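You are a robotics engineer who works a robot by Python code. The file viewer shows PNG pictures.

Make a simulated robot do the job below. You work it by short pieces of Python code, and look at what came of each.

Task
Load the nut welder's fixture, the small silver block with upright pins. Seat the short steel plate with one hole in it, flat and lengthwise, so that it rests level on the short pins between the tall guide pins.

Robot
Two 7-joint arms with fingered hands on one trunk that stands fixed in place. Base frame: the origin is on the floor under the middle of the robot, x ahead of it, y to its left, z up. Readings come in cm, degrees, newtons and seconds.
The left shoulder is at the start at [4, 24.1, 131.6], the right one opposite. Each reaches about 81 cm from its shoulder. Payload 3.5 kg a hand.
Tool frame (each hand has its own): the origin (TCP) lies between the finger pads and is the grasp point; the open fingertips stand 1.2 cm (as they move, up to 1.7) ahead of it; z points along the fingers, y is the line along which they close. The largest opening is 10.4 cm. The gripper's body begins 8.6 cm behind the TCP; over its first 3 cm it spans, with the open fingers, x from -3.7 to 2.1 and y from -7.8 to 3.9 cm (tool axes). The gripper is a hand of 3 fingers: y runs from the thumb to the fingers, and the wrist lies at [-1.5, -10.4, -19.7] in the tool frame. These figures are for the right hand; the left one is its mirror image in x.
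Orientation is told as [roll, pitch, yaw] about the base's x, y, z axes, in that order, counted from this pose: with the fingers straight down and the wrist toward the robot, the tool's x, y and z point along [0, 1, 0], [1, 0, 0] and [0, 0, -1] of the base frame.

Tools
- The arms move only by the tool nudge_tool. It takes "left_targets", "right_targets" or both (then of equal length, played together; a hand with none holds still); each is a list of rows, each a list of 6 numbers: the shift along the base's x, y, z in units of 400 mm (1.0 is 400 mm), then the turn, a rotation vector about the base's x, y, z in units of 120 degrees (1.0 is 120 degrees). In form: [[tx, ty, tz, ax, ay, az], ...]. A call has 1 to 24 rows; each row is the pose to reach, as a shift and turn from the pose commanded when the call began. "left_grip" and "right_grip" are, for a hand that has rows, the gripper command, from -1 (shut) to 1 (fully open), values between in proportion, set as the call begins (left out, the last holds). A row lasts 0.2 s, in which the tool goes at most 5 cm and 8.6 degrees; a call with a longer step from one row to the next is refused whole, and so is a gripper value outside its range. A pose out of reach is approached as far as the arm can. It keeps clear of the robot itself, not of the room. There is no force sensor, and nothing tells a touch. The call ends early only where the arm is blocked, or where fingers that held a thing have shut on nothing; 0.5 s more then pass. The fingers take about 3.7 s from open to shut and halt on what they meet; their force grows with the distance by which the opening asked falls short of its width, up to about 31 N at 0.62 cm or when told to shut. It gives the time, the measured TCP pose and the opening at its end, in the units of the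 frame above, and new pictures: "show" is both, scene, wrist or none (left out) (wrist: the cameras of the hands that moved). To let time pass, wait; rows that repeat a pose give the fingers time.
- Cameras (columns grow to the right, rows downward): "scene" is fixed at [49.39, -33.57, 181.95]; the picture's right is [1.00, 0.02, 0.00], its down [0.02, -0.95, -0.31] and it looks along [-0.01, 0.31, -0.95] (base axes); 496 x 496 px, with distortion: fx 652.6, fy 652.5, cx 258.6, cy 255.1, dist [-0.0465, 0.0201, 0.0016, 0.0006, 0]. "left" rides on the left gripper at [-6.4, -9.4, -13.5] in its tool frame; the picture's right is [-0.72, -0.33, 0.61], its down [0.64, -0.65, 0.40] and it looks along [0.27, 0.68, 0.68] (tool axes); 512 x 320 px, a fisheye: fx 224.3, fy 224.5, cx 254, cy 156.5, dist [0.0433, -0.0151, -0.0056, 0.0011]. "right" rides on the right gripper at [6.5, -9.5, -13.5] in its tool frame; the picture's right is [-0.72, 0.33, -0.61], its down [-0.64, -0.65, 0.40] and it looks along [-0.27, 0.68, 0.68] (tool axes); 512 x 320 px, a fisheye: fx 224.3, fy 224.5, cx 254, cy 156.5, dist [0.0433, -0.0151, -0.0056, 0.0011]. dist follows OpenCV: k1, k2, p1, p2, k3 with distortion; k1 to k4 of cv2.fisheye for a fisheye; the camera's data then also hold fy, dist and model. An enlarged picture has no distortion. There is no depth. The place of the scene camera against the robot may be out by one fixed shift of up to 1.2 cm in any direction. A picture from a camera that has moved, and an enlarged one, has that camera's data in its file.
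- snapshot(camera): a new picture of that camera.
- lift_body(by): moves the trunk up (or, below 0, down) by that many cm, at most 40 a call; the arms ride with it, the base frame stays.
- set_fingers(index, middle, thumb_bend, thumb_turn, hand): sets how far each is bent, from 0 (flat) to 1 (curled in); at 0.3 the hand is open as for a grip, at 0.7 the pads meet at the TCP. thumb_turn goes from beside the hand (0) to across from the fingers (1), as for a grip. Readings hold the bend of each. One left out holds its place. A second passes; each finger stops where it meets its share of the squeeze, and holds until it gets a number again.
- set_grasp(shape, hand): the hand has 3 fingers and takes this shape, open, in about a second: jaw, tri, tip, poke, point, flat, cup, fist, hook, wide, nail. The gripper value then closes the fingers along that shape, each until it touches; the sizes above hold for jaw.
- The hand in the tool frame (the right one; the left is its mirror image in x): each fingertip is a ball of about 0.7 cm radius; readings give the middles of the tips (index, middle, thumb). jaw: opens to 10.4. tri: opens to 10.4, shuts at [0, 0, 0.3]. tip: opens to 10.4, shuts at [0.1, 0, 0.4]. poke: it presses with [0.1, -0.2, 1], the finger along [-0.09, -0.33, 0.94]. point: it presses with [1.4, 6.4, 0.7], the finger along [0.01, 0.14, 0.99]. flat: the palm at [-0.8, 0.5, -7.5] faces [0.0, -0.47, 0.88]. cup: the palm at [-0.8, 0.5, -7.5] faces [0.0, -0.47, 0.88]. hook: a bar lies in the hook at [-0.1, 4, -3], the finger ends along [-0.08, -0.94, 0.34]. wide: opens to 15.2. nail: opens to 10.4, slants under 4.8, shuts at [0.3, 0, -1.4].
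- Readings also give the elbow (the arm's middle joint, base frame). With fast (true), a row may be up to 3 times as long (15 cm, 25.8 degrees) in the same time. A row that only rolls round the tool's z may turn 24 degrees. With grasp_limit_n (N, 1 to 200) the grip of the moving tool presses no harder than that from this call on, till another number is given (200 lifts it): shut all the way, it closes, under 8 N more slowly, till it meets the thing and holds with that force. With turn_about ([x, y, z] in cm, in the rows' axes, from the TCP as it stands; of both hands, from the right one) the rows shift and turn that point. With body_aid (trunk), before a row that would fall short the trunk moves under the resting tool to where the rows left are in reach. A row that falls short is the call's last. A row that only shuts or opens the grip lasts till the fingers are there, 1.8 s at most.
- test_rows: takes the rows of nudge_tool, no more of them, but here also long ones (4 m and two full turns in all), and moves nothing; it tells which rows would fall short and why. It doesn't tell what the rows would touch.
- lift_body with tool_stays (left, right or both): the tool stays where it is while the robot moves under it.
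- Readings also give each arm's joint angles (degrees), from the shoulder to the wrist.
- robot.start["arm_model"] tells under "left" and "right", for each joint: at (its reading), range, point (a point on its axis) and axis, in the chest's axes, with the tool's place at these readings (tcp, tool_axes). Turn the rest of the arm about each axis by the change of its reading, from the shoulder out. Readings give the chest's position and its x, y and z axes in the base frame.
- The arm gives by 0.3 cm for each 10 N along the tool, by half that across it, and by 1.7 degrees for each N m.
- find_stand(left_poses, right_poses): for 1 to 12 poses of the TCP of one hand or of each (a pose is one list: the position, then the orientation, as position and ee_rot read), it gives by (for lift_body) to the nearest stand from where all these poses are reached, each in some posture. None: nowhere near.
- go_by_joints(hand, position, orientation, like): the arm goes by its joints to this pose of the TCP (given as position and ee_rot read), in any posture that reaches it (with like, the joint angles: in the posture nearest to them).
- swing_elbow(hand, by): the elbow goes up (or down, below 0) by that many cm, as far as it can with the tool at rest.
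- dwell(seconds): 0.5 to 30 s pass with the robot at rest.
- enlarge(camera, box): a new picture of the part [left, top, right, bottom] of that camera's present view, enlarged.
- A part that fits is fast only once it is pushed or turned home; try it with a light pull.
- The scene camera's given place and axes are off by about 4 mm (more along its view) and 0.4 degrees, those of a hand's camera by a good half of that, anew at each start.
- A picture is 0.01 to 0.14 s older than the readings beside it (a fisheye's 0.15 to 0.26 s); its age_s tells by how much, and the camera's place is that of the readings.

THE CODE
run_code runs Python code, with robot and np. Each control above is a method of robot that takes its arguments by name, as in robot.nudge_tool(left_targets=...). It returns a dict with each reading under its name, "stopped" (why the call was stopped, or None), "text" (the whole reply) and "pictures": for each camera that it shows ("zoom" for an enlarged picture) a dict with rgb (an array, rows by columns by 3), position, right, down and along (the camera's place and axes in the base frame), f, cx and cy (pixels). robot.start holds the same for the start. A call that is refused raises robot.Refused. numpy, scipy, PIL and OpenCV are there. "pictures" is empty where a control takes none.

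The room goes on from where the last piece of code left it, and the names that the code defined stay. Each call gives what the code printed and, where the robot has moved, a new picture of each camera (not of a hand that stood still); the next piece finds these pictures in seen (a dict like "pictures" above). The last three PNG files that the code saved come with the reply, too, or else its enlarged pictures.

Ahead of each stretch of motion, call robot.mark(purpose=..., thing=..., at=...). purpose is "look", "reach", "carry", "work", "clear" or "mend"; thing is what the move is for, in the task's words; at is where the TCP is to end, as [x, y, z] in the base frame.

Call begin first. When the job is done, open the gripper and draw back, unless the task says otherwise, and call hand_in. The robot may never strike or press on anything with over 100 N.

Request:
begin()

```text
The code runs in /workdir/runs/start0.
time: 0.0
left_position: [49.31, 3.28, 122.38]
left_ee_rot: [0.0, 0.0, 0.0]
left_width: 10.36
left_shape: jaw
left_bend: [0.3, 0.3, 0.3, 0.97]
left_fingertips: [[-0.63, 5.79, 0.32], [1.04, 5.85, 0.42], [0.04, -5.9, 0.18]]
left_joint angles: [79.0, 10.1, -52.4, 101.9, 39.8, -115.2, 62.1]
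left_elbow: [33.7, 26.93, 126.0]
right_position: [38.65, -30.83, 129.44]
right_ee_rot: [0.0, -0.1, 0.1]
right_width: 10.33
right_shape: jaw
right_bend: [0.3, 0.3, 0.3, 0.97]
right_fingertips: [[0.6, 5.84, 0.22], [-1.05, 5.85, 0.37], [0.04, -5.9, 0.17]]
right_joint angles: [73.8, 60.3, -23.4, 127.0, 77.4, -115.1, 48.6]
right_elbow: [19.67, -49.84, 128.88]
trunk travel left (down, up): [-41.1, 34.3]
chest position: [1.95, 0.01, 131.73]
chest axes: [[0.9984, -0.0002, -0.0559], [0.0002, 1.0, 0.0], [0.0559, 0.0, 0.9984]]
at 0 s; pictures: scene, right, left
```

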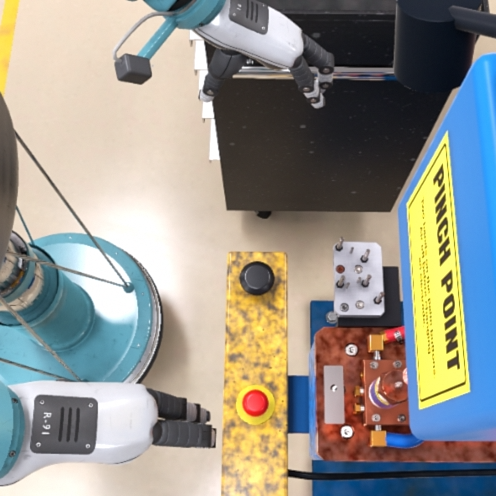

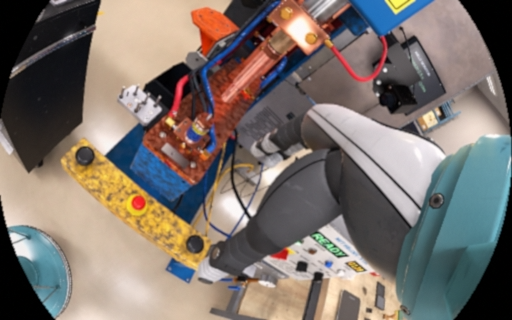

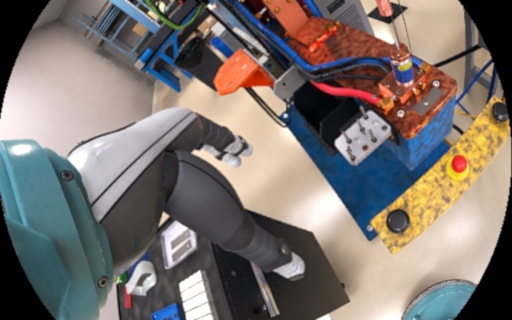

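```python
from PIL import Image
import cv2
print(robot.start.keys())
for k,v in robot.start['pictures'].items():
    print(k,{a:b for a,b in v.items() if a!='rgb'})
def save(p,name,scale=1):
    im=Image.fromarray(p['rgb'])
    if scale!=1: im=im.resize((int(im.width*scale),int(im.height*scale)),Image.LANCZOS)
    im.save(name)
Z={}
def zoom(cam,box,name):
    r=robot.enlarge(camera=cam,box=box); p=r['pictures']['zoom']; Z[name]=p; save(p,name+'.png'); print(name,p['rgb'].shape,{a:b for a,b in p.items() if a!='rgb'}); return p
zoom('scene',[318,232,404,322],'s_fix')
zoom('scene',[300,350,390,440],'s_plate')
zoom('scene',[280,220,496,496],'s_all')
```

```text
dict_keys(['stopped', 'text', 'time', 'left_position', 'left_ee_rot', 'left_width', 'left_shape', 'left_bend', 'left_fingertips', 'left_joint angles', 'left_elbow', 'right_position', 'right_ee_rot', 'right_width', 'right_shape', 'right_bend', 'right_fingertips', 'right_joint angles', 'right_elbow', 'trunk travel left (down, up)', 'chest position', 'chest axes', 'pictures', 'arm_model'])
scene {'position': array([ 49.39, -33.57, 181.95]), 'right': array([0.9999, 0.0163, 0.    ]), 'down': array([ 0.0155, -0.9517, -0.3066]), 'along': array([-0.005 ,  0.3066, -0.9518]), 'f': 652.6, 'cx': 258.6, 'cy': 255.1, 'fy': 652.5, 'dist': array([-0.0465,  0.0201,  0.0016,  0.0006,  0.    ]), 'model': 'radial', 'age_s': 0.096}
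right {'position': array([ 29.14, -24.52, 142.85]), 'right': array([ 0.3266, -0.7193,  0.6131]), 'down': array([-0.6538, -0.6404, -0.4031]), 'along': array([ 0.6827, -0.2691, -0.6795]), 'f': 224.3, 'cx': 254.0, 'cy': 156.5, 'fy': 224.5, 'dist': array([ 0.0433, -0.0151, -0.0056,  0.0011]), 'model': 'fisheye', 'age_s': 0.235}
left {'position': array([ 39.68,  -3.11, 136.07]), 'right': array([-0.3265, -0.7192, -0.6133]), 'down': array([-0.6522,  0.641 , -0.4044]), 'along': array([ 0.6841,  0.2679, -0.6784]), 'f': 224.3, 'cx': 254.0, 'cy': 156.5, 'fy': 224.5, 'dist': array([ 0.0433, -0.0151, -0.0056,  0.0011]), 'model': 'fisheye', 'age_s': 0.197}
s_fix (496, 496, 3) {'position': array([ 49.39, -33.57, 181.95]), 'right': array([0.9999, 0.0163, 0.    ]), 'down': array([ 0.0155, -0.9517, -0.3066]), 'along': array([-0.005 ,  0.3066, -0.9518]), 'f': 3586.5, 'cx': -315.7, 'cy': 127.6, 'age_s': 0.096}
s_plate (496, 496, 3) {'position': array([ 49.39, -33.57, 181.95]), 'right': array([0.9999, 0.0163, 0.    ]), 'down': array([ 0.0155, -0.9517, -0.3066]), 'along': array([-0.005 ,  0.3066, -0.9518]), 'f': 3573.2, 'cx': -226.6, 'cy': -520.2, 'age_s': 0.096}
s_all (496, 496, 3) {'position': array([ 49.39, -33.57, 181.95]), 'right': array([0.9999, 0.0163, 0.    ]), 'down': array([ 0.0155, -0.9517, -0.3066]), 'along': array([-0.005 ,  0.3066, -0.9518]), 'f': 1162.5, 'cx': 26.2, 'cy': 63.1, 'age_s': 0.096}
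at 0 s; pictures: s_fix.png, s_plate.png, s_all.png
```

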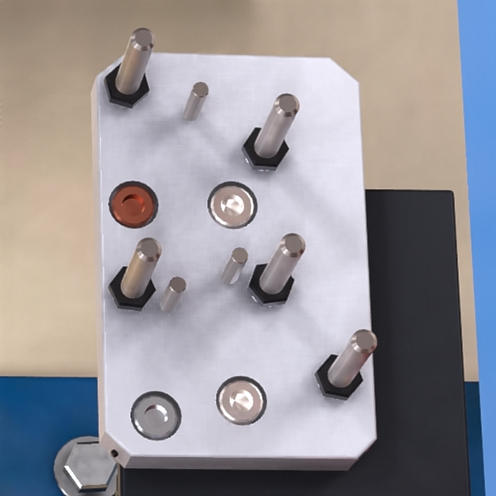

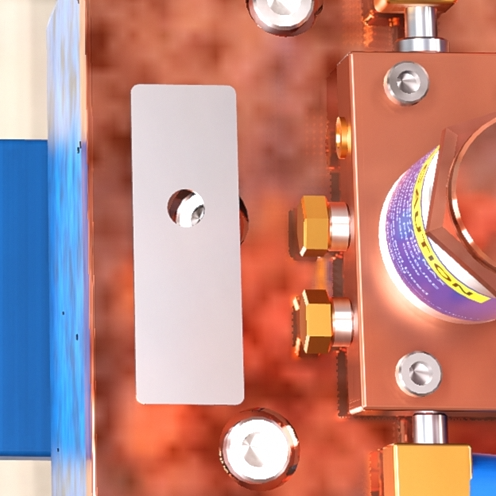

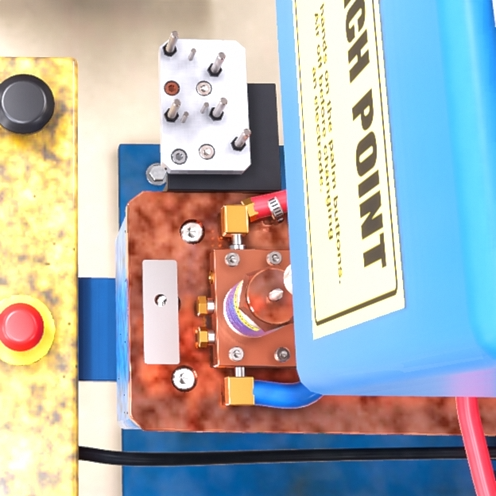

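```python
zoom('left',[325,100,401,176],'l_fix')
zoom('left',[390,65,466,141],'l_plate')
zoom('left',[300,0,512,212],'l_all')
```

```text
l_fix (512, 512, 3) {'position': array([ 39.68,  -3.11, 136.07]), 'right': array([-0.3265, -0.7192, -0.6133]), 'down': array([-0.6522,  0.641 , -0.4044]), 'along': array([ 0.6841,  0.2679, -0.6784]), 'f': 1151.3, 'cx': -376.3, 'cy': 368.9, 'age_s': 0.197}
l_plate (512, 512, 3) {'position': array([ 39.68,  -3.11, 136.07]), 'right': array([-0.3265, -0.7192, -0.6133]), 'down': array([-0.6522,  0.641 , -0.4044]), 'along': array([ 0.6841,  0.2679, -0.6784]), 'f': 669.6, 'cx': -457.4, 'cy': 490.9, 'age_s': 0.197}
l_all (512, 512, 3) {'position': array([ 39.68,  -3.11, 136.07]), 'right': array([-0.3265, -0.7192, -0.6133]), 'down': array([-0.6522,  0.641 , -0.4044]), 'along': array([ 0.6841,  0.2679, -0.6784]), 'f': 119.4, 'cx': 255.8, 'cy': 255.8, 'age_s': 0.197}
at 0 s; pictures: l_fix.png, l_plate.png, l_all.png
```

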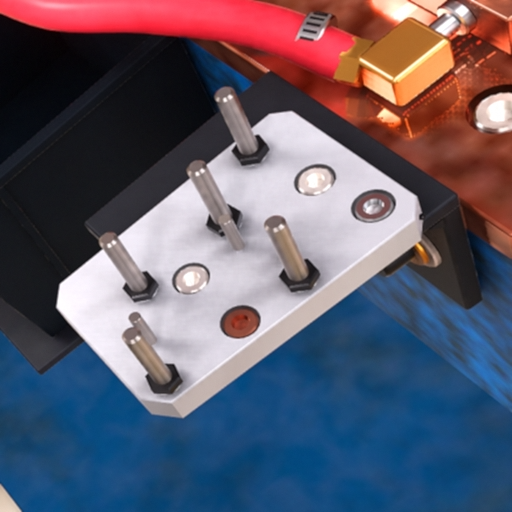

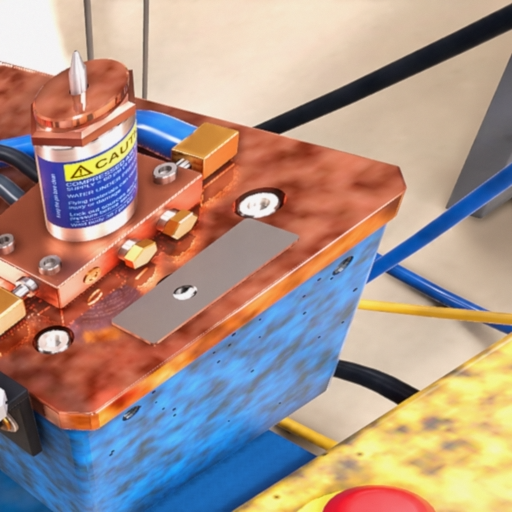

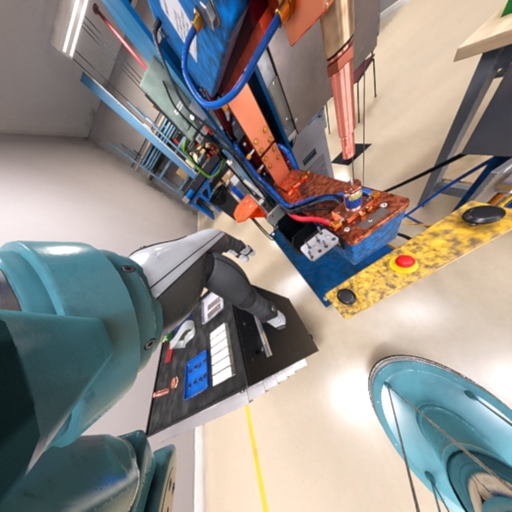

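```python
zoom('right',[108,72,172,136],'r_fix')
zoom('right',[145,120,215,190],'r_plate')
zoom('right',[100,0,330,230],'r_all')
```

```text
r_fix (512, 512, 3) {'position': array([ 29.14, -24.52, 142.85]), 'right': array([ 0.3266, -0.7193,  0.6131]), 'down': array([-0.6538, -0.6404, -0.4031]), 'along': array([ 0.6827, -0.2691, -0.6795]), 'f': 1260.1, 'cx': 992.6, 'cy': 602.9, 'age_s': 0.235}
r_plate (512, 512, 3) {'position': array([ 29.14, -24.52, 142.85]), 'right': array([ 0.3266, -0.7193,  0.6131]), 'down': array([-0.6538, -0.6404, -0.4031]), 'along': array([ 0.6827, -0.2691, -0.6795]), 'f': 1456.2, 'cx': 767.4, 'cy': 267.0, 'age_s': 0.235}
r_all (512, 512, 3) {'position': array([ 29.14, -24.52, 142.85]), 'right': array([ 0.3266, -0.7193,  0.6131]), 'down': array([-0.6538, -0.6404, -0.4031]), 'along': array([ 0.6827, -0.2691, -0.6795]), 'f': 363.2, 'cx': 360.8, 'cy': 366.7, 'age_s': 0.235}
at 0 s; pictures: r_fix.png, r_plate.png, r_all.png
```

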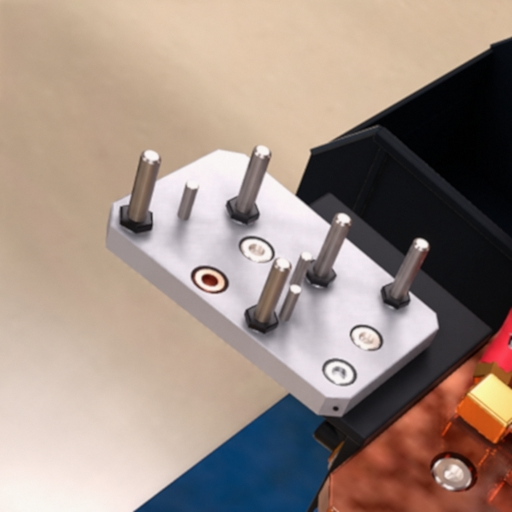

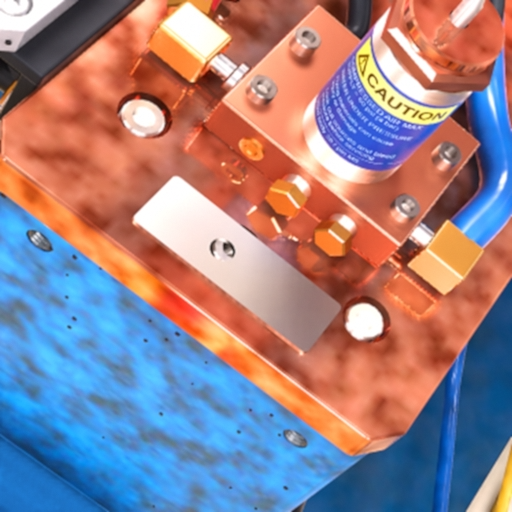

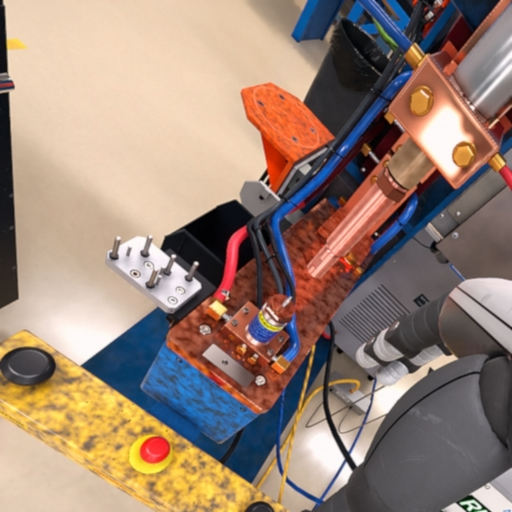

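```python
def ray(p,u,v):
    if isinstance(p,str): p=Z[p]
    if p.get('model')=='fisheye':
        K=np.array([[p['f'],0,p['cx']],[0,p['fy'],p['cy']],[0,0,1]])
        x,y=cv2.fisheye.undistortPoints(np.array([[[u,v]]],float),K,np.array(p['dist']))[0,0]
    elif p.get('model')=='radial':
        K=np.array([[p['f'],0,p['cx']],[0,p['fy'],p['cy']],[0,0,1]])
        x,y=cv2.undistortPoints(np.array([[[u,v]]],float),K,np.array(p['dist']))[0,0]
    else:
        x=(u-p['cx'])/p['f']; y=(v-p['cy'])/p['f']
    d=x*np.array(p['right'])+y*np.array(p['down'])+np.array(p['along'])
    return np.array(p['position'],float),d/np.linalg.norm(d)
def tri(*obs):
    A=np.zeros((3,3));b=np.zeros(3);rs=[ray(*o) for o in obs]
    for o,d in rs:
        M=np.eye(3)-np.outer(d,d);A+=M;b+=M@o
    X=np.linalg.solve(A,b)
    return X,[float(np.round(np.linalg.norm(np.cross(X-o,d)),2)) for o,d in rs]
def onz(p,u,v,z):
    o,d=ray(p,u,v); return o+d*(z-o[2])/d[2]
def proj(p,X):
    if isinstance(p,str): p=Z[p]
    d=np.array(X,float)-p['position']; x=d@p['right'];y=d@p['down'];z=d@p['along']
    if p.get('model')=='fisheye':
        K=np.array([[p['f'],0,p['cx']],[0,p['fy'],p['cy']],[0,0,1]])
        return cv2.fisheye.distortPoints(np.array([[[x/z,y/z]]]),K,np.array(p['dist']))[0,0]
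    if p.get('model')=='radial':
        K=np.array([[p['f'],0,p['cx']],[0,p['fy'],p['cy']],[0,0,1]])
        return cv2.projectPoints(np.array([[x,y,z]]),np.zeros(3),np.zeros(3),K,np.array(p['dist']))[0][0,0]
    return np.array([p['cx']+p['f']*x/z,p['cy']+p['f']*y/z])
np.set_printoptions(precision=2,suppress=True,linewidth=150)
pts={
'T1':[('s_fix',141,38),('l_fix',131,335),('r_fix',150,156)],
'T2':[('s_fix',287,104),('l_fix',108,239),('r_fix',262,151)],
'T3':[('s_fix',149,248),('l_fix',274,222),('r_fix',282,264)],
'T4':[('s_fix',293,243),('l_fix',196,166),('r_fix',343,218)],
'T5':[('s_fix',364,341),('l_fix',225,93),('r_fix',421,244)],
'S1':[('s_fix',200,89),('l_fix',135,316),('r_fix',192,186)],
'S2':[('s_fix',177,285),('r_fix',295,289)],
'S3':[('s_fix',239,255),('l_fix',226,220),('r_fix',307,257)],
'red':[('s_fix',133,204),('l_fix',240,321),('r_fix',209,279)],
'b1':[('s_fix',232,205),('l_fix',191,278),('r_fix',256,249)],
'b2':[('s_fix',241,400),('l_fix',315,179),('r_fix',366,337)],
'b3':[('s_fix',156,415),('l_fix',373,205),('r_fix',339,371)],
'P1':[('s_plate',131,84),('l_plate',154,345),('r_plate',131,219)],
'P2':[('s_plate',236,85),('l_plate',110,321),('r_plate',177,175)],
'P3':[('s_plate',244,404),('l_plate',251,218),('r_plate',343,307)],
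'P4':[('s_plate',136,404),('l_plate',300,236),('r_plate',304,353)],
'hole':[('s_plate',186,208),('l_plate',185,292),('r_plate',222,249)],
'pb1':[('s_plate',259,449),('l_plate',260,203),('r_plate',366,319)],
'hex1':[('s_plate',406,82),('l_plate',50,263),('r_plate',263,87)],
'hex2':[('s_plate',419,373),('l_plate',165,169),('r_plate',406,204)],
}
X0={}
for k,v in pts.items():
    X,e=tri(*v);X0[k]=X;print(k,X,e)
zoom('left',[110,200,230,320],'l_cart')
```

```text
T1 [ 59.71  -5.47 101.9 ] [0.08, 0.35, 0.36]
T2 [ 63.08  -7.08 101.91] [0.11, 0.34, 0.37]
T3 [ 59.75 -10.67 101.91] [0.13, 0.36, 0.4]
T4 [ 63.07 -10.52 102.  ] [0.13, 0.35, 0.38]
T5 [ 64.62 -12.82 101.96] [0.13, 0.34, 0.39]
S1 [61.34 -6.1  99.94] [0.13, 0.36, 0.39]
S2 [ 60.81 -10.71  99.1 ] [0.06, 0.06]
S3 [ 62.14 -10.26  99.93] [0.14, 0.32, 0.36]
red [59.87 -8.46 98.12] [0.12, 0.36, 0.39]
b1 [62.29 -8.44 98.11] [0.12, 0.35, 0.38]
b2 [ 62.33 -13.35  98.18] [0.14, 0.35, 0.4]
b3 [ 60.28 -13.75  98.17] [0.14, 0.35, 0.4]
P1 [ 57.62 -21.17  96.27] [0.2, 0.34, 0.41]
P2 [ 60.13 -21.19  96.32] [0.22, 0.33, 0.42]
P3 [ 60.06 -28.59  96.39] [0.28, 0.28, 0.4]
P4 [ 57.62 -28.56  96.38] [0.18, 0.39, 0.47]
hole [ 58.87 -24.07  96.38] [0.19, 0.35, 0.43]
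pb1 [ 60.44 -29.56  96.19] [0.23, 0.34, 0.44]
hex1 [ 63.82 -21.35  98.62] [0.17, 0.35, 0.41]
hex2 [ 63.82 -27.92  98.77] [0.17, 0.38, 0.45]
l_cart (512, 512, 3) {'position': array([ 39.68,  -3.11, 136.07]), 'right': array([-0.33, -0.72, -0.61]), 'down': array([-0.65,  0.64, -0.4 ]), 'along': array([ 0.68,  0.27, -0.68]), 'f': 602.4, 'cx': 566.2, 'cy': -118.5, 'age_s': 0.197}
at 0 s; pictures: l_cart.png
```

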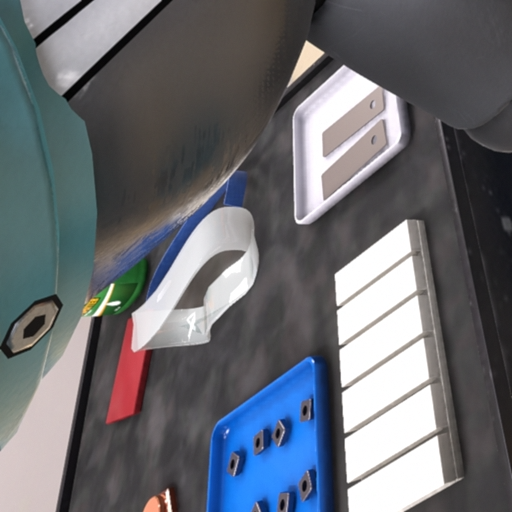

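```python
zoom('left',[155,215,205,265],'l_tray')
print(robot.start['arm_model'])
print(robot.start['text'])
```

```text
l_tray (512, 512, 3) {'position': array([ 39.68,  -3.11, 136.07]), 'right': array([-0.33, -0.72, -0.61]), 'down': array([-0.65,  0.64, -0.4 ]), 'along': array([ 0.68,  0.27, -0.68]), 'f': 1793.0, 'cx': 913.6, 'cy': -483.8, 'age_s': 0.197}
{'left': {'at': [78.97, 10.11, -52.44, 101.87, 39.85, -115.17, 62.1], 'range': [[-66.0, 170.0], [-23.0, 147.0], [-147.0, 147.0], [2.0, 144.0], [-164.0, 164.0], [-115.0, 115.0], [-172.0, 172.0]], 'point': [[2.0, 17.35, 0.0], [2.0, 24.05, 0.0], [10.74, 25.64, -1.7], [31.87, 27.1, -4.04], [35.17, 20.01, 1.1], [36.1, 4.87, 12.43], [39.65, 4.87, 8.22]], 'axis': [[0.0, -1.0, 0.0], [0.1913, 0.0, 0.9815], [-0.9663, -0.1755, 0.1883], [-0.0466, -0.6001, -0.7986], [-0.0491, 0.7999, -0.5982], [-0.675, -0.468, -0.5704], [-0.6454, 0.0, 0.7638]], 'slides': [False, False, False, False, False, False, False], 'tcp': [47.63, 3.36, -6.69], 'tool_axes': [[0.0, 1.0, 0.0], [0.9984, 0.0, 0.0557], [0.0557, 0.0, -0.9984]]}, 'right': {'at': [73.78, 60.29, -23.41, 127.02, 77.42, -115.1, 48.65], 'range': [[-66.0, 170.0], [-23.0, 147.0], [-147.0, 147.0], [2.0, 144.0], [-164.0, 164.0], [-115.0, 115.0], [-172.0, 172.0]], 'point': [[2.0, -17.35, 0.0], [2.0, -24.05, 0.0], [6.31, -31.91, -1.25], [18.04, -49.68, -1.92], [21.78, -45.27, 5.45], [25.23, -32.4, 18.89], [28.78, -32.4, 14.69]], 'axis': [[0.0, -1.0, 0.0], [-0.2793, 0.0, -0.9602], [0.4759, -0.8685, -0.1384], [-0.6544, -0.4549, 0.604], [0.1826, 0.6801, 0.71], [0.5736, -0.6602, 0.4849], [0.6456, 0.0, -0.7637]], 'slides': [False, False, False, False, False, False, False], 'tcp': [36.77, -30.89, -0.22], 'tool_axes': [[-0.0005, 1.0, -0.0004], [0.9984, 0.0005, 0.056], [0.056, -0.0003, -0.9984]]}}
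time: 0.0
left_position: [49.31, 3.28, 122.38]
left_ee_rot: [0.0, 0.0, 0.0]
left_width: 10.36
left_shape: jaw
left_bend: [0.3, 0.3, 0.3, 0.97]
left_fingertips: [[-0.63, 5.79, 0.32], [1.04, 5.85, 0.42], [0.04, -5.9, 0.18]]
left_joint angles: [79.0, 10.1, -52.4, 101.9, 39.8, -115.2, 62.1]
left_elbow: [33.7, 26.93, 126.0]
right_position: [38.65, -30.83, 129.44]
right_ee_rot: [0.0, -0.1, 0.1]
right_width: 10.33
right_shape: jaw
right_bend: [0.3, 0.3, 0.3, 0.97]
right_fingertips: [[0.6, 5.84, 0.22], [-1.05, 5.85, 0.37], [0.04, -5.9, 0.17]]
right_joint angles: [73.8, 60.3, -23.4, 127.0, 77.4, -115.1, 48.6]
right_elbow: [19.67, -49.84, 128.88]
trunk travel left (down, up): [-41.1, 34.3]
chest position: [1.95, 0.01, 131.73]
chest axes: [[0.9984, -0.0002, -0.0559], [0.0002, 1.0, 0.0], [0.0559, 0.0, 0.9984]]
at 0 s; pictures: l_tray.png
```

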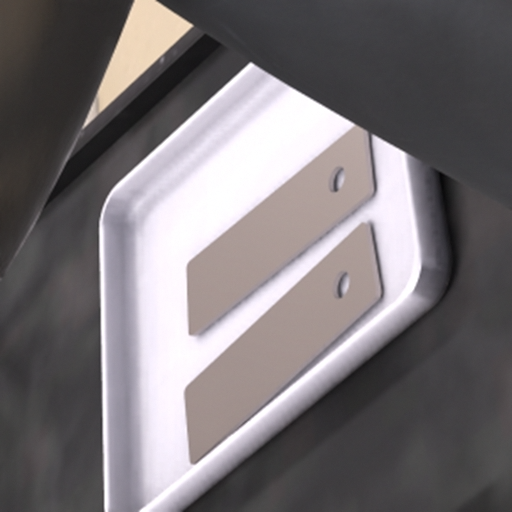

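```python
for z in (75,80,85,90):
    c=[onz('l_tray',u,v,z) for u,v in [(184,388),(371,219),(383,296),(191,467)]]
    print(z,c[0],[round(float(np.linalg.norm(c[i]-c[(i+1)%4])),2) for i in range(4)])
S=robot.start['pictures']
save(S['scene'],'a.png',2);save(S['left'],'b.png',2);save(S['right'],'c.png',2)
```

```text
75 [88.48 82.05 75.  ] [16.09, 4.32, 15.98, 4.37]
80 [84.49 75.08 80.  ] [14.77, 3.97, 14.67, 4.02]
85 [80.49 68.11 85.  ] [13.46, 3.61, 13.36, 3.66]
90 [76.5  61.14 90.  ] [12.14, 3.26, 12.05, 3.3]
at 0 s; pictures: a.png, b.png, c.png
```

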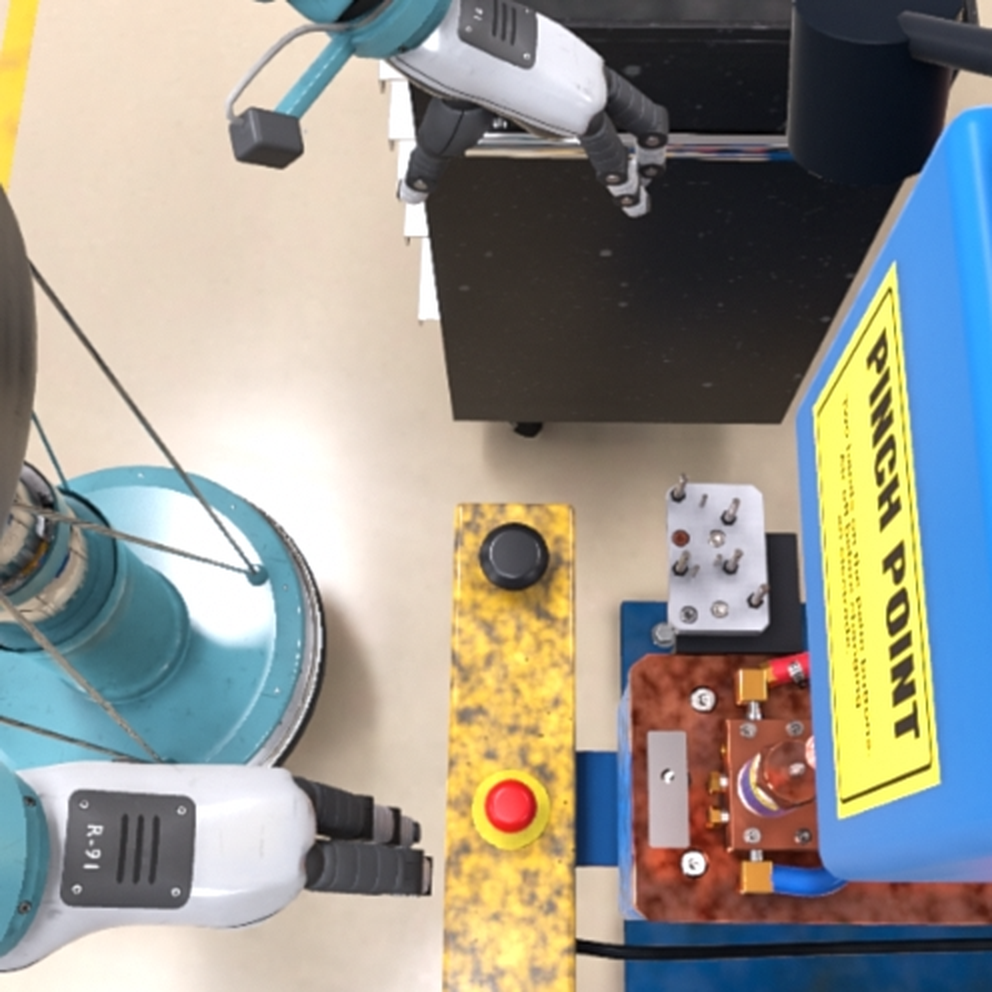

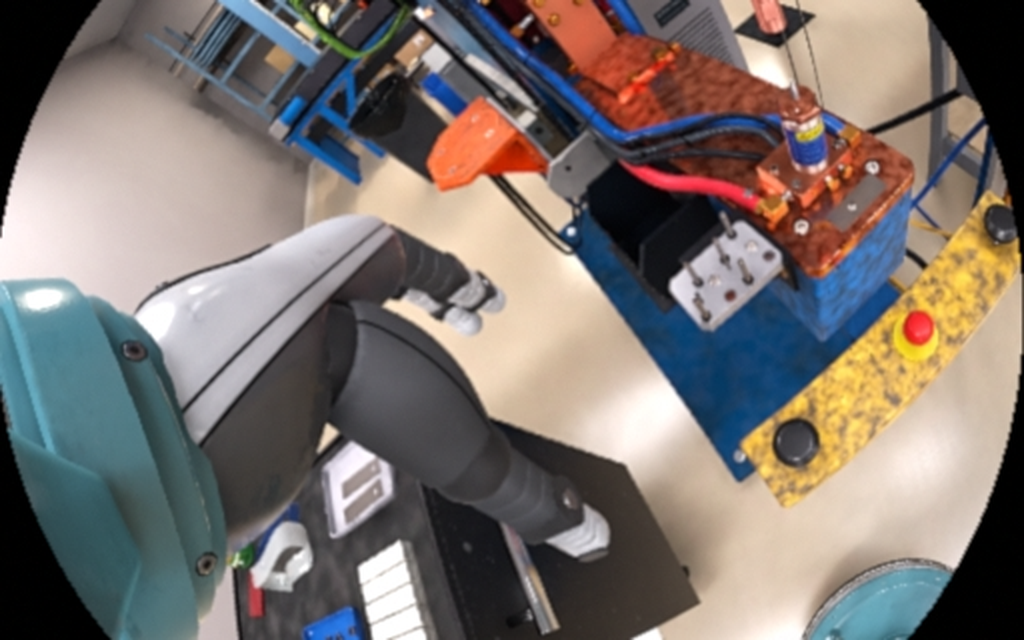

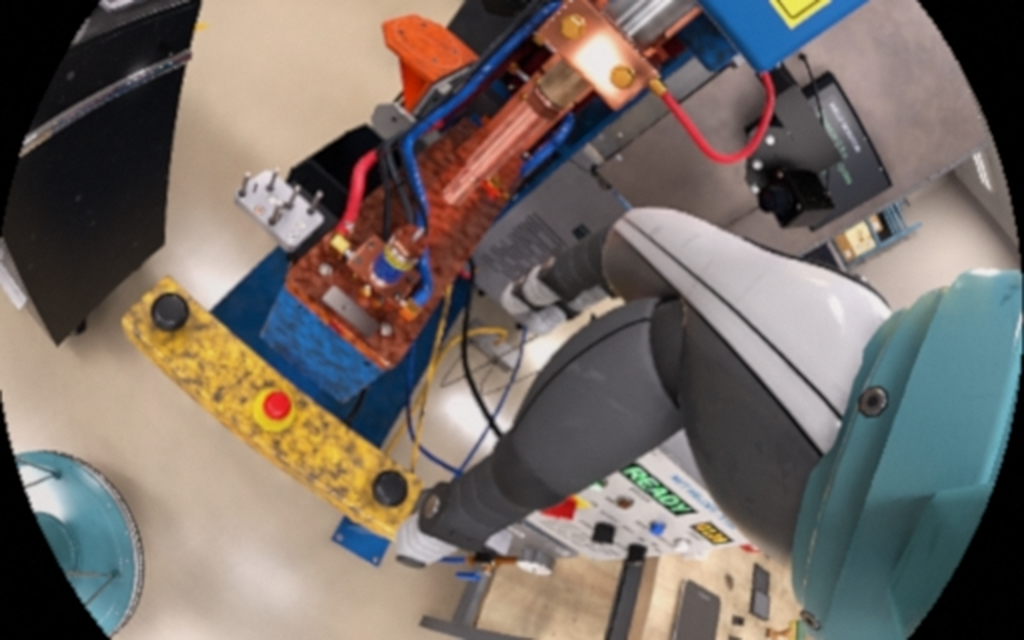

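```python
for k,v in pts.items():
    if len(v)==3:
        X,e=tri(v[1],v[2]);print(k,X,e, 'scene ray miss', (onz(*v[0],X[2])-X))
zoom('left',[400,78,446,124],'l_pl2'); save(Z['l_pl2'],'l_pl2.png',2)
zoom('right',[158,132,204,178],'r_pl2'); save(Z['r_pl2'],'r_pl2.png',2)
zoom('scene',[312,358,386,432],'s_pl2'); save(Z['s_pl2'],'s_pl2.png',2)
```

```text
T1 [ 59.71  -5.5  101.86] [0.35, 0.35] scene ray miss [0.02 0.13 0.  ]
T2 [ 63.06  -7.13 101.89] [0.35, 0.35] scene ray miss [0.06 0.16 0.  ]
T3 [ 59.74 -10.73 101.87] [0.37, 0.37] scene ray miss [0.06 0.19 0.  ]
T4 [ 63.06 -10.58 101.97] [0.36, 0.36] scene ray miss [0.07 0.19 0.  ]
T5 [ 64.59 -12.88 101.94] [0.36, 0.36] scene ray miss [0.09 0.18 0.  ]
S1 [61.34 -6.16 99.89] [0.37, 0.37] scene ray miss [0.04 0.2  0.  ]
S3 [ 62.16 -10.32  99.86] [0.33, 0.33] scene ray miss [0.04 0.23 0.  ]
red [59.85 -8.51 98.11] [0.37, 0.37] scene ray miss [0.08 0.17 0.  ]
b1 [62.27 -8.5  98.1 ] [0.36, 0.36] scene ray miss [0.07 0.17 0.  ]
b2 [ 62.31 -13.42  98.15] [0.37, 0.37] scene ray miss [0.09 0.21 0.  ]
b3 [ 60.25 -13.81  98.15] [0.37, 0.37] scene ray miss [0.1  0.19 0.  ]
P1 [ 57.61 -21.27  96.18] [0.36, 0.36] scene ray miss [0.13 0.29 0.  ]
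P2 [ 60.16 -21.32  96.15] [0.36, 0.36] scene ray miss [0.09 0.36 0.  ]
P3 [ 60.   -28.72  96.32] [0.32, 0.32] scene ray miss [0.24 0.35 0.  ]
P4 [ 57.62 -28.67  96.29] [0.42, 0.42] scene ray miss [0.12 0.26 0.  ]
hole [ 58.85 -24.17  96.29] [0.38, 0.38] scene ray miss [0.13 0.28 0.  ]
pb1 [ 60.43 -29.69  96.09] [0.37, 0.37] scene ray miss [0.17 0.32 0.  ]
hex1 [ 63.86 -21.45  98.5 ] [0.37, 0.37] scene ray miss [0.06 0.28 0.  ]
hex2 [ 63.81 -28.01  98.7 ] [0.41, 0.41] scene ray miss [0.11 0.24 0.  ]
l_pl2 (512, 512, 3) {'position': array([ 39.68,  -3.11, 136.07]), 'right': array([-0.33, -0.72, -0.61]), 'down': array([-0.65,  0.64, -0.4 ]), 'along': array([ 0.68,  0.27, -0.68]), 'f': 1206.4, 'cx': -907.8, 'cy': 647.0, 'age_s': 0.197}
r_pl2 (512, 512, 3) {'position': array([ 29.14, -24.52, 142.85]), 'right': array([ 0.33, -0.72,  0.61]), 'down': array([-0.65, -0.64, -0.4 ]), 'along': array([ 0.68, -0.27, -0.68]), 'f': 1910.0, 'cx': 905.8, 'cy': 269.3, 'age_s': 0.235}
s_pl2 (496, 496, 3) {'position': array([ 49.39, -33.57, 181.95]), 'right': array([1.  , 0.02, 0.  ]), 'down': array([ 0.02, -0.95, -0.31]), 'along': array([-0.01,  0.31, -0.95]), 'f': 4342.9, 'cx': -355.3, 'cy': -685.6, 'age_s': 0.096}
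at 0 s; pictures: l_pl2.png, r_pl2.png, s_pl2.png
```

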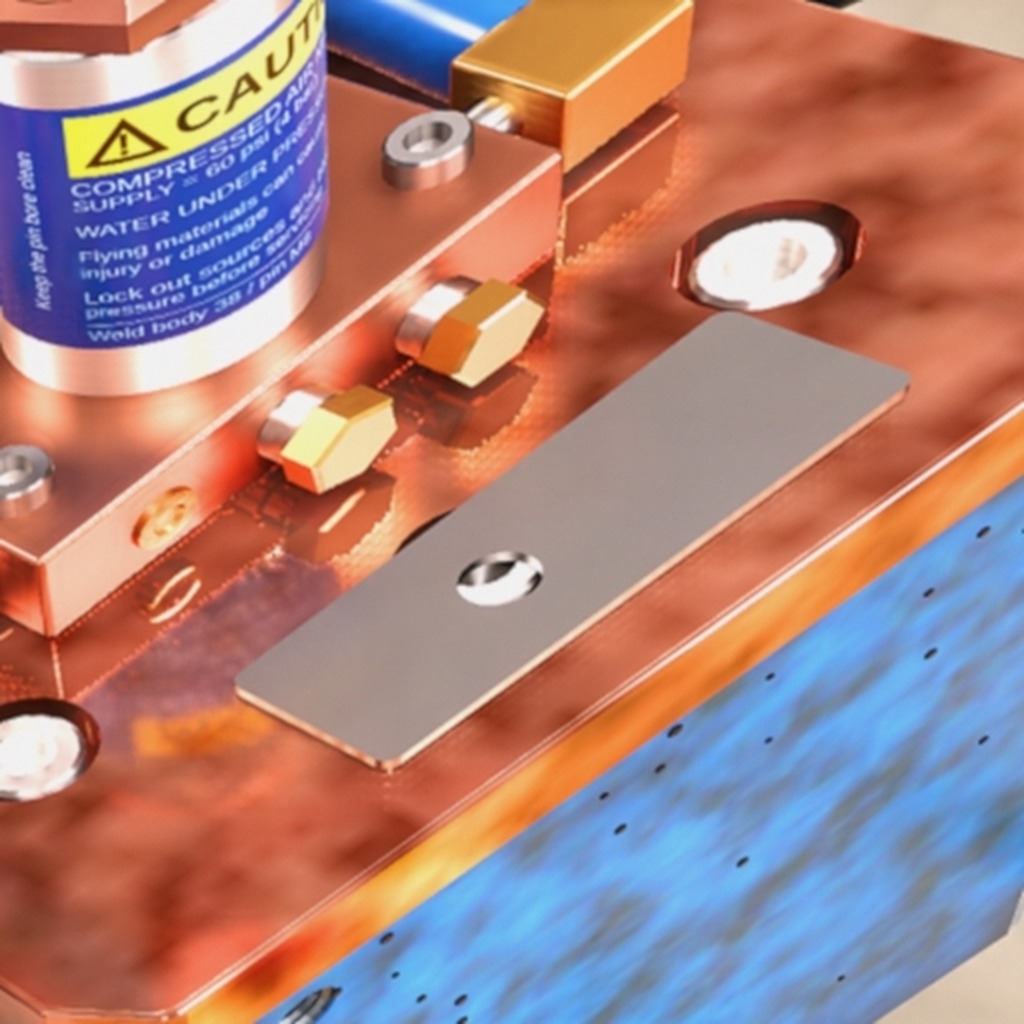

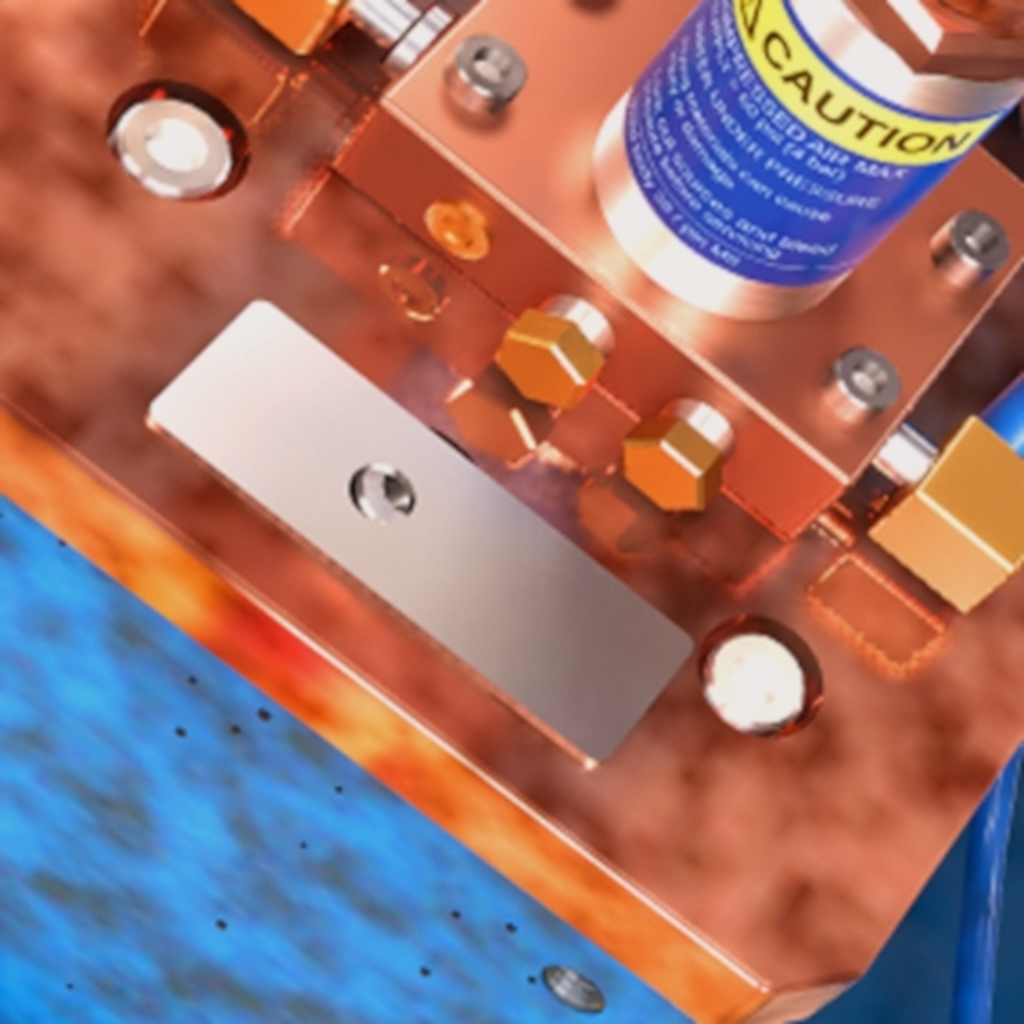

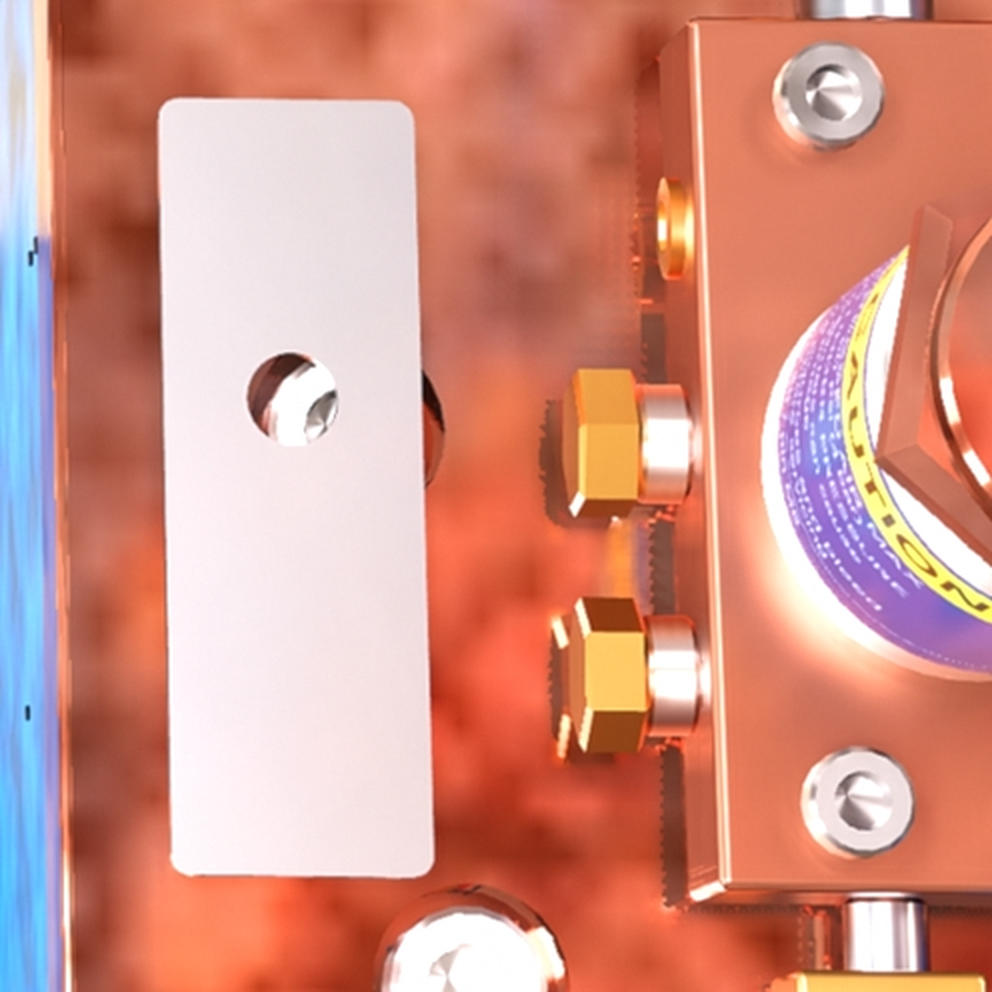

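```python
def h(n,u,v): return (n,(u+.5)/2-.5,(v+.5)/2-.5)
Z['S0']=S['scene'];Z['L0']=S['left'];Z['R0']=S['right']
ob={
'plug1 face':[h('l_pl2',357,445),h('r_pl2',538,376),h('s_pl2',573,450)],
'plug2 face':[h('l_pl2',500,342),h('r_pl2',665,478),h('s_pl2',575,680)],
'blk corner top L':[h('l_pl2',42,560),h('r_pl2',385,97),h('s_pl2',692,20)],
'blk corner top R':[h('l_pl2',560,153),h('r_pl2',848,480),h('s_pl2',722,887)],
'blk corner bot L':[h('l_pl2',52,637),h('r_pl2',332,167),h('s_pl2',660,58)],
'low pin tip':[('l_plate',76,51),('r_all',289,297),('s_all',281,291)],
'up tip':[h('L0',772,30),('r_all',315,273)],
'estop':[h('L0',919,326),h('R0',277,403),h('S0',510,806)],
'black':[h('L0',796,440),h('R0',168,309),h('S0',514,553)],
}
for k,v in ob.items():
    X,e=tri(*v);print(k,X,e)
for z in (102,103,104): print('hex', onz(*h('s_pl2',877,456),z))
print('head box corner')
for z in (130,140,150,160): print(z,onz(*h('S0',822,865),z),onz(*h('S0',797,420),z))
zoom('right',[230,0,450,140],'r_head'); save(Z['r_head'],'r_head.png',2)
```

```text
plug1 face [ 61.5  -24.58  97.03] [0.39, 0.46, 0.18]
plug2 face [ 61.48 -26.74  96.97] [0.35, 0.41, 0.18]
blk corner top L [ 62.6  -20.62  98.2 ] [0.33, 0.4, 0.19]
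blk corner top R [ 62.61 -28.69  98.16] [0.36, 0.43, 0.17]
blk corner bot L [ 62.61 -20.65  96.15] [0.35, 0.41, 0.15]
low pin tip [ 64.98 -24.74 108.72] [0.44, 0.53, 0.17]
up tip [ 65.84 -25.12 113.69] [0.32, 0.32]
estop [ 48.52 -24.78  83.16] [0.37, 0.49, 0.15]
black [48.47 -5.36 83.21] [0.52, 0.63, 0.19]
hex [ 63.63 -24.96 102.  ]
hex [ 63.45 -25.07 103.  ]
hex [ 63.27 -25.18 104.  ]
head box corner
130 [ 61.1  -31.01 130.  ] [ 61.02 -12.55 130.  ]
140 [ 58.84 -31.5  140.  ] [ 58.78 -16.6  140.  ]
150 [ 56.59 -31.99 150.  ] [ 56.54 -20.64 150.  ]
160 [ 54.34 -32.49 160.  ] [ 54.31 -24.69 160.  ]
r_head (512, 512, 3) {'position': array([ 29.14, -24.52, 142.85]), 'right': array([ 0.33, -0.72,  0.61]), 'down': array([-0.65, -0.64, -0.4 ]), 'along': array([ 0.68, -0.27, -0.68]), 'f': 313.1, 'cx': 39.4, 'cy': 455.9, 'age_s': 0.235}
at 0 s; pictures: r_head.png
```

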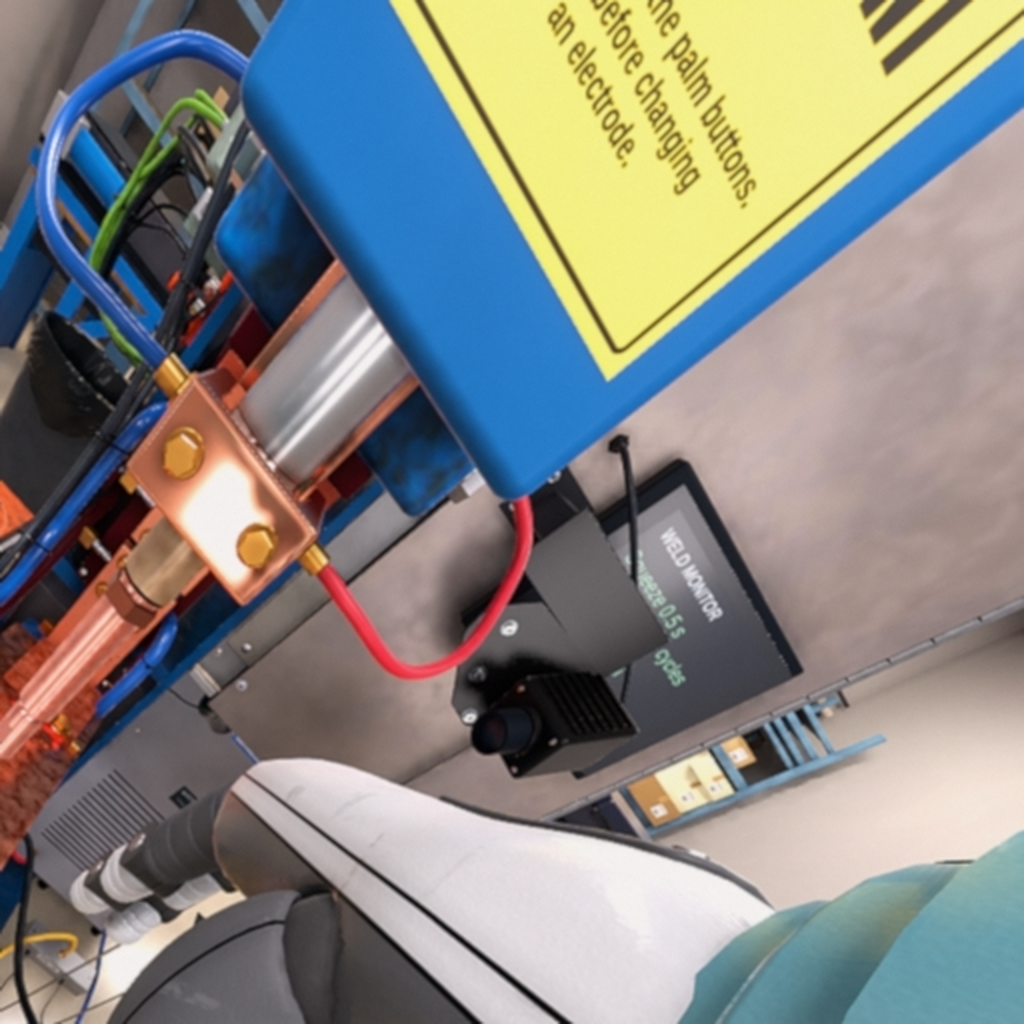

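```python
from scipy.spatial.transform import Rotation as Rot
R0=np.array([[0,1,0],[1,0,0],[0,0,-1.]]).T
def Rtool(rot): return Rot.from_euler('xyz',rot,degrees=True).as_matrix()@R0
cmd={'p':np.array(robot.start['right_position'],float),'R':Rot.from_euler('xyz',[0,0,0],degrees=True)}
def grip(w): return -1+2*w/10.4
def mkrows(p,rot=None,n=8,ease=True):
    dp=np.array(p,float)-cmd['p']
    Rn=cmd['R'] if rot is None else Rot.from_euler('xyz',rot,degrees=True)
    rv=(Rn*cmd['R'].inv()).as_rotvec(degrees=True)
    rows=[]
    for i in range(1,n+1):
        s=i/n
        if ease: s=s*s*(3-2*s)
        rows.append([float(a) for a in list(dp*s/40)+list(rv*s/120)])
    return rows,Rn
LOG=[]
def show(r):
    print({k:r[k] for k in ('stopped','time','right_position','right_ee_rot','right_width','right_bend','right_fingertips','right_joint angles','chest position','left_position') if k in r})
def move(p,rot=None,n=8,ease=True,**kw):
    rows,Rn=mkrows(p,rot,n,ease)
    r=robot.nudge_tool(right_targets=rows,**kw)
    cmd['p']=np.array(p,float);cmd['R']=Rn;LOG.append(r);show(r);return r
rows,_=mkrows([55.5,-24.9,104],n=13)
print(robot.test_rows(right_targets=rows)['text'])
for p in ([58.9,-24.9,95],[61.4,-8.8,98.5],[61.4,-8.8,104]):
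    print(robot.test_rows(right_targets=mkrows(p,n=20)[0])['text'])
```

```text
every row is in reach
right fingertips at the last pose, as now bent (base frame): [[61.4, -24.4, 103.7], [61.5, -26.1, 103.6], [49.7, -25.0, 103.8]]
every row is in reach
right fingertips at the last pose, as now bent (base frame): [[64.8, -24.4, 94.7], [64.9, -26.1, 94.6], [53.1, -25.0, 94.8]]
every row is in reach
right fingertips at the last pose, as now bent (base frame): [[67.3, -8.3, 98.2], [67.4, -10.0, 98.1], [55.6, -8.9, 98.3]]
every row is in reach
right fingertips at the last pose, as now bent (base frame): [[67.3, -8.3, 103.7], [67.4, -10.0, 103.6], [55.6, -8.9, 103.8]]
at 0 s; pictures: scene
```

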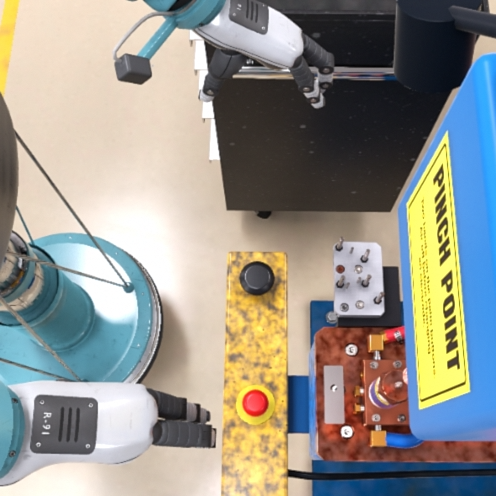

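```python
def zoom(cam,box,name,scale=2,write=True):
    r=robot.enlarge(camera=cam,box=[int(round(b)) for b in box]); p=r['pictures']['zoom']; Z[name]=p
    p['tcp']=r.get('right_position');p['rot']=r.get('right_ee_rot')
    if write: save(p,name+'.png',scale)
    return p
zoom('right',[114,80,166,132],'r_fx2',write=False)
zoom('left',[332,106,394,168],'l_fx2',write=False)
zoom('scene',[140,380,226,466],'s_hand0',write=False)
robot.mark(purpose='reach',thing='short steel plate with one hole',at=[58.9,-24.9,96.0])
r=robot.set_grasp(shape='nail',hand='right');show(r)
r=move([55.0,-25.0,104.0],n=14,right_grip=grip(3.5))
print(r['text'])
Z['R1']=robot.snapshot(camera='right')['pictures']['right']
zoom('left',[385,30,495,140],'l_h1')
zoom('scene',[230,310,400,480],'s_h1')
zoom('right',[170,120,320,270],'r_h1')
```

```text
{'stopped': None, 'time': 0.9, 'right_position': [38.66, -30.82, 129.44], 'right_ee_rot': [0.0, -0.1, 0.1], 'right_width': 10.3, 'right_bend': [0.31, 0.9, 0.3, 0.97], 'right_fingertips': [[0.11, 5.82, 0.28], [-0.97, -0.4, -4.27], [0.04, -5.9, 0.17]], 'right_joint angles': [73.8, 60.3, -23.4, 127.0, 77.4, -115.1, 48.7], 'chest position': [1.95, 0.01, 131.73], 'left_position': [49.31, 3.29, 122.38]}
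{'stopped': None, 'time': 4.1, 'right_position': [54.98, -25.03, 103.96], 'right_ee_rot': [0.0, 0.0, 0.1], 'right_width': 3.48, 'right_bend': [0.68, 0.93, 0.48, 1.0], 'right_fingertips': [[0.2, 2.53, -1.37], [-0.88, -0.48, -4.71], [0.09, -2.52, -1.49]], 'right_joint angles': [56.4, 45.6, -54.3, 100.5, 40.7, -74.7, 45.5], 'chest position': [1.95, 0.01, 131.78], 'left_position': [49.32, 3.28, 122.38]}
time: 4.1
left_position: [49.32, 3.28, 122.38]
left_ee_rot: [0.0, 0.0, 0.0]
left_width: 10.36
left_shape: jaw
left_bend: [0.3, 0.3, 0.3, 0.97]
left_fingertips: [[-0.63, 5.79, 0.32], [1.04, 5.85, 0.42], [0.04, -5.9, 0.18]]
left_joint angles: [78.9, 10.1, -52.5, 101.9, 39.8, -115.1, 62.1]
left_elbow: [33.7, 26.93, 126.0]
right_position: [54.98, -25.03, 103.96]
right_ee_rot: [0.0, 0.0, 0.1]
right_width: 3.48
right_shape: nail
right_bend: [0.68, 0.93, 0.48, 1.0]
right_fingertips: [[0.2, 2.53, -1.37], [-0.88, -0.48, -4.71], [0.09, -2.52, -1.49]]
right_joint angles: [56.4, 45.6, -54.3, 100.5, 40.7, -74.7, 45.5]
right_elbow: [23.05, -43.94, 119.2]
right joints allow a turn about the tool's z of: [130.0, -110.0]
trunk travel left (down, up): [-41.1, 34.3]
chest position: [1.95, 0.01, 131.78]
chest axes: [[0.9984, 0.0, -0.0557], [0.0, 1.0, 0.0], [0.0557, 0.0, 0.9984]]
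at 4 s; pictures: scene, right, l_h1.png, s_h1.png, r_h1.png
```

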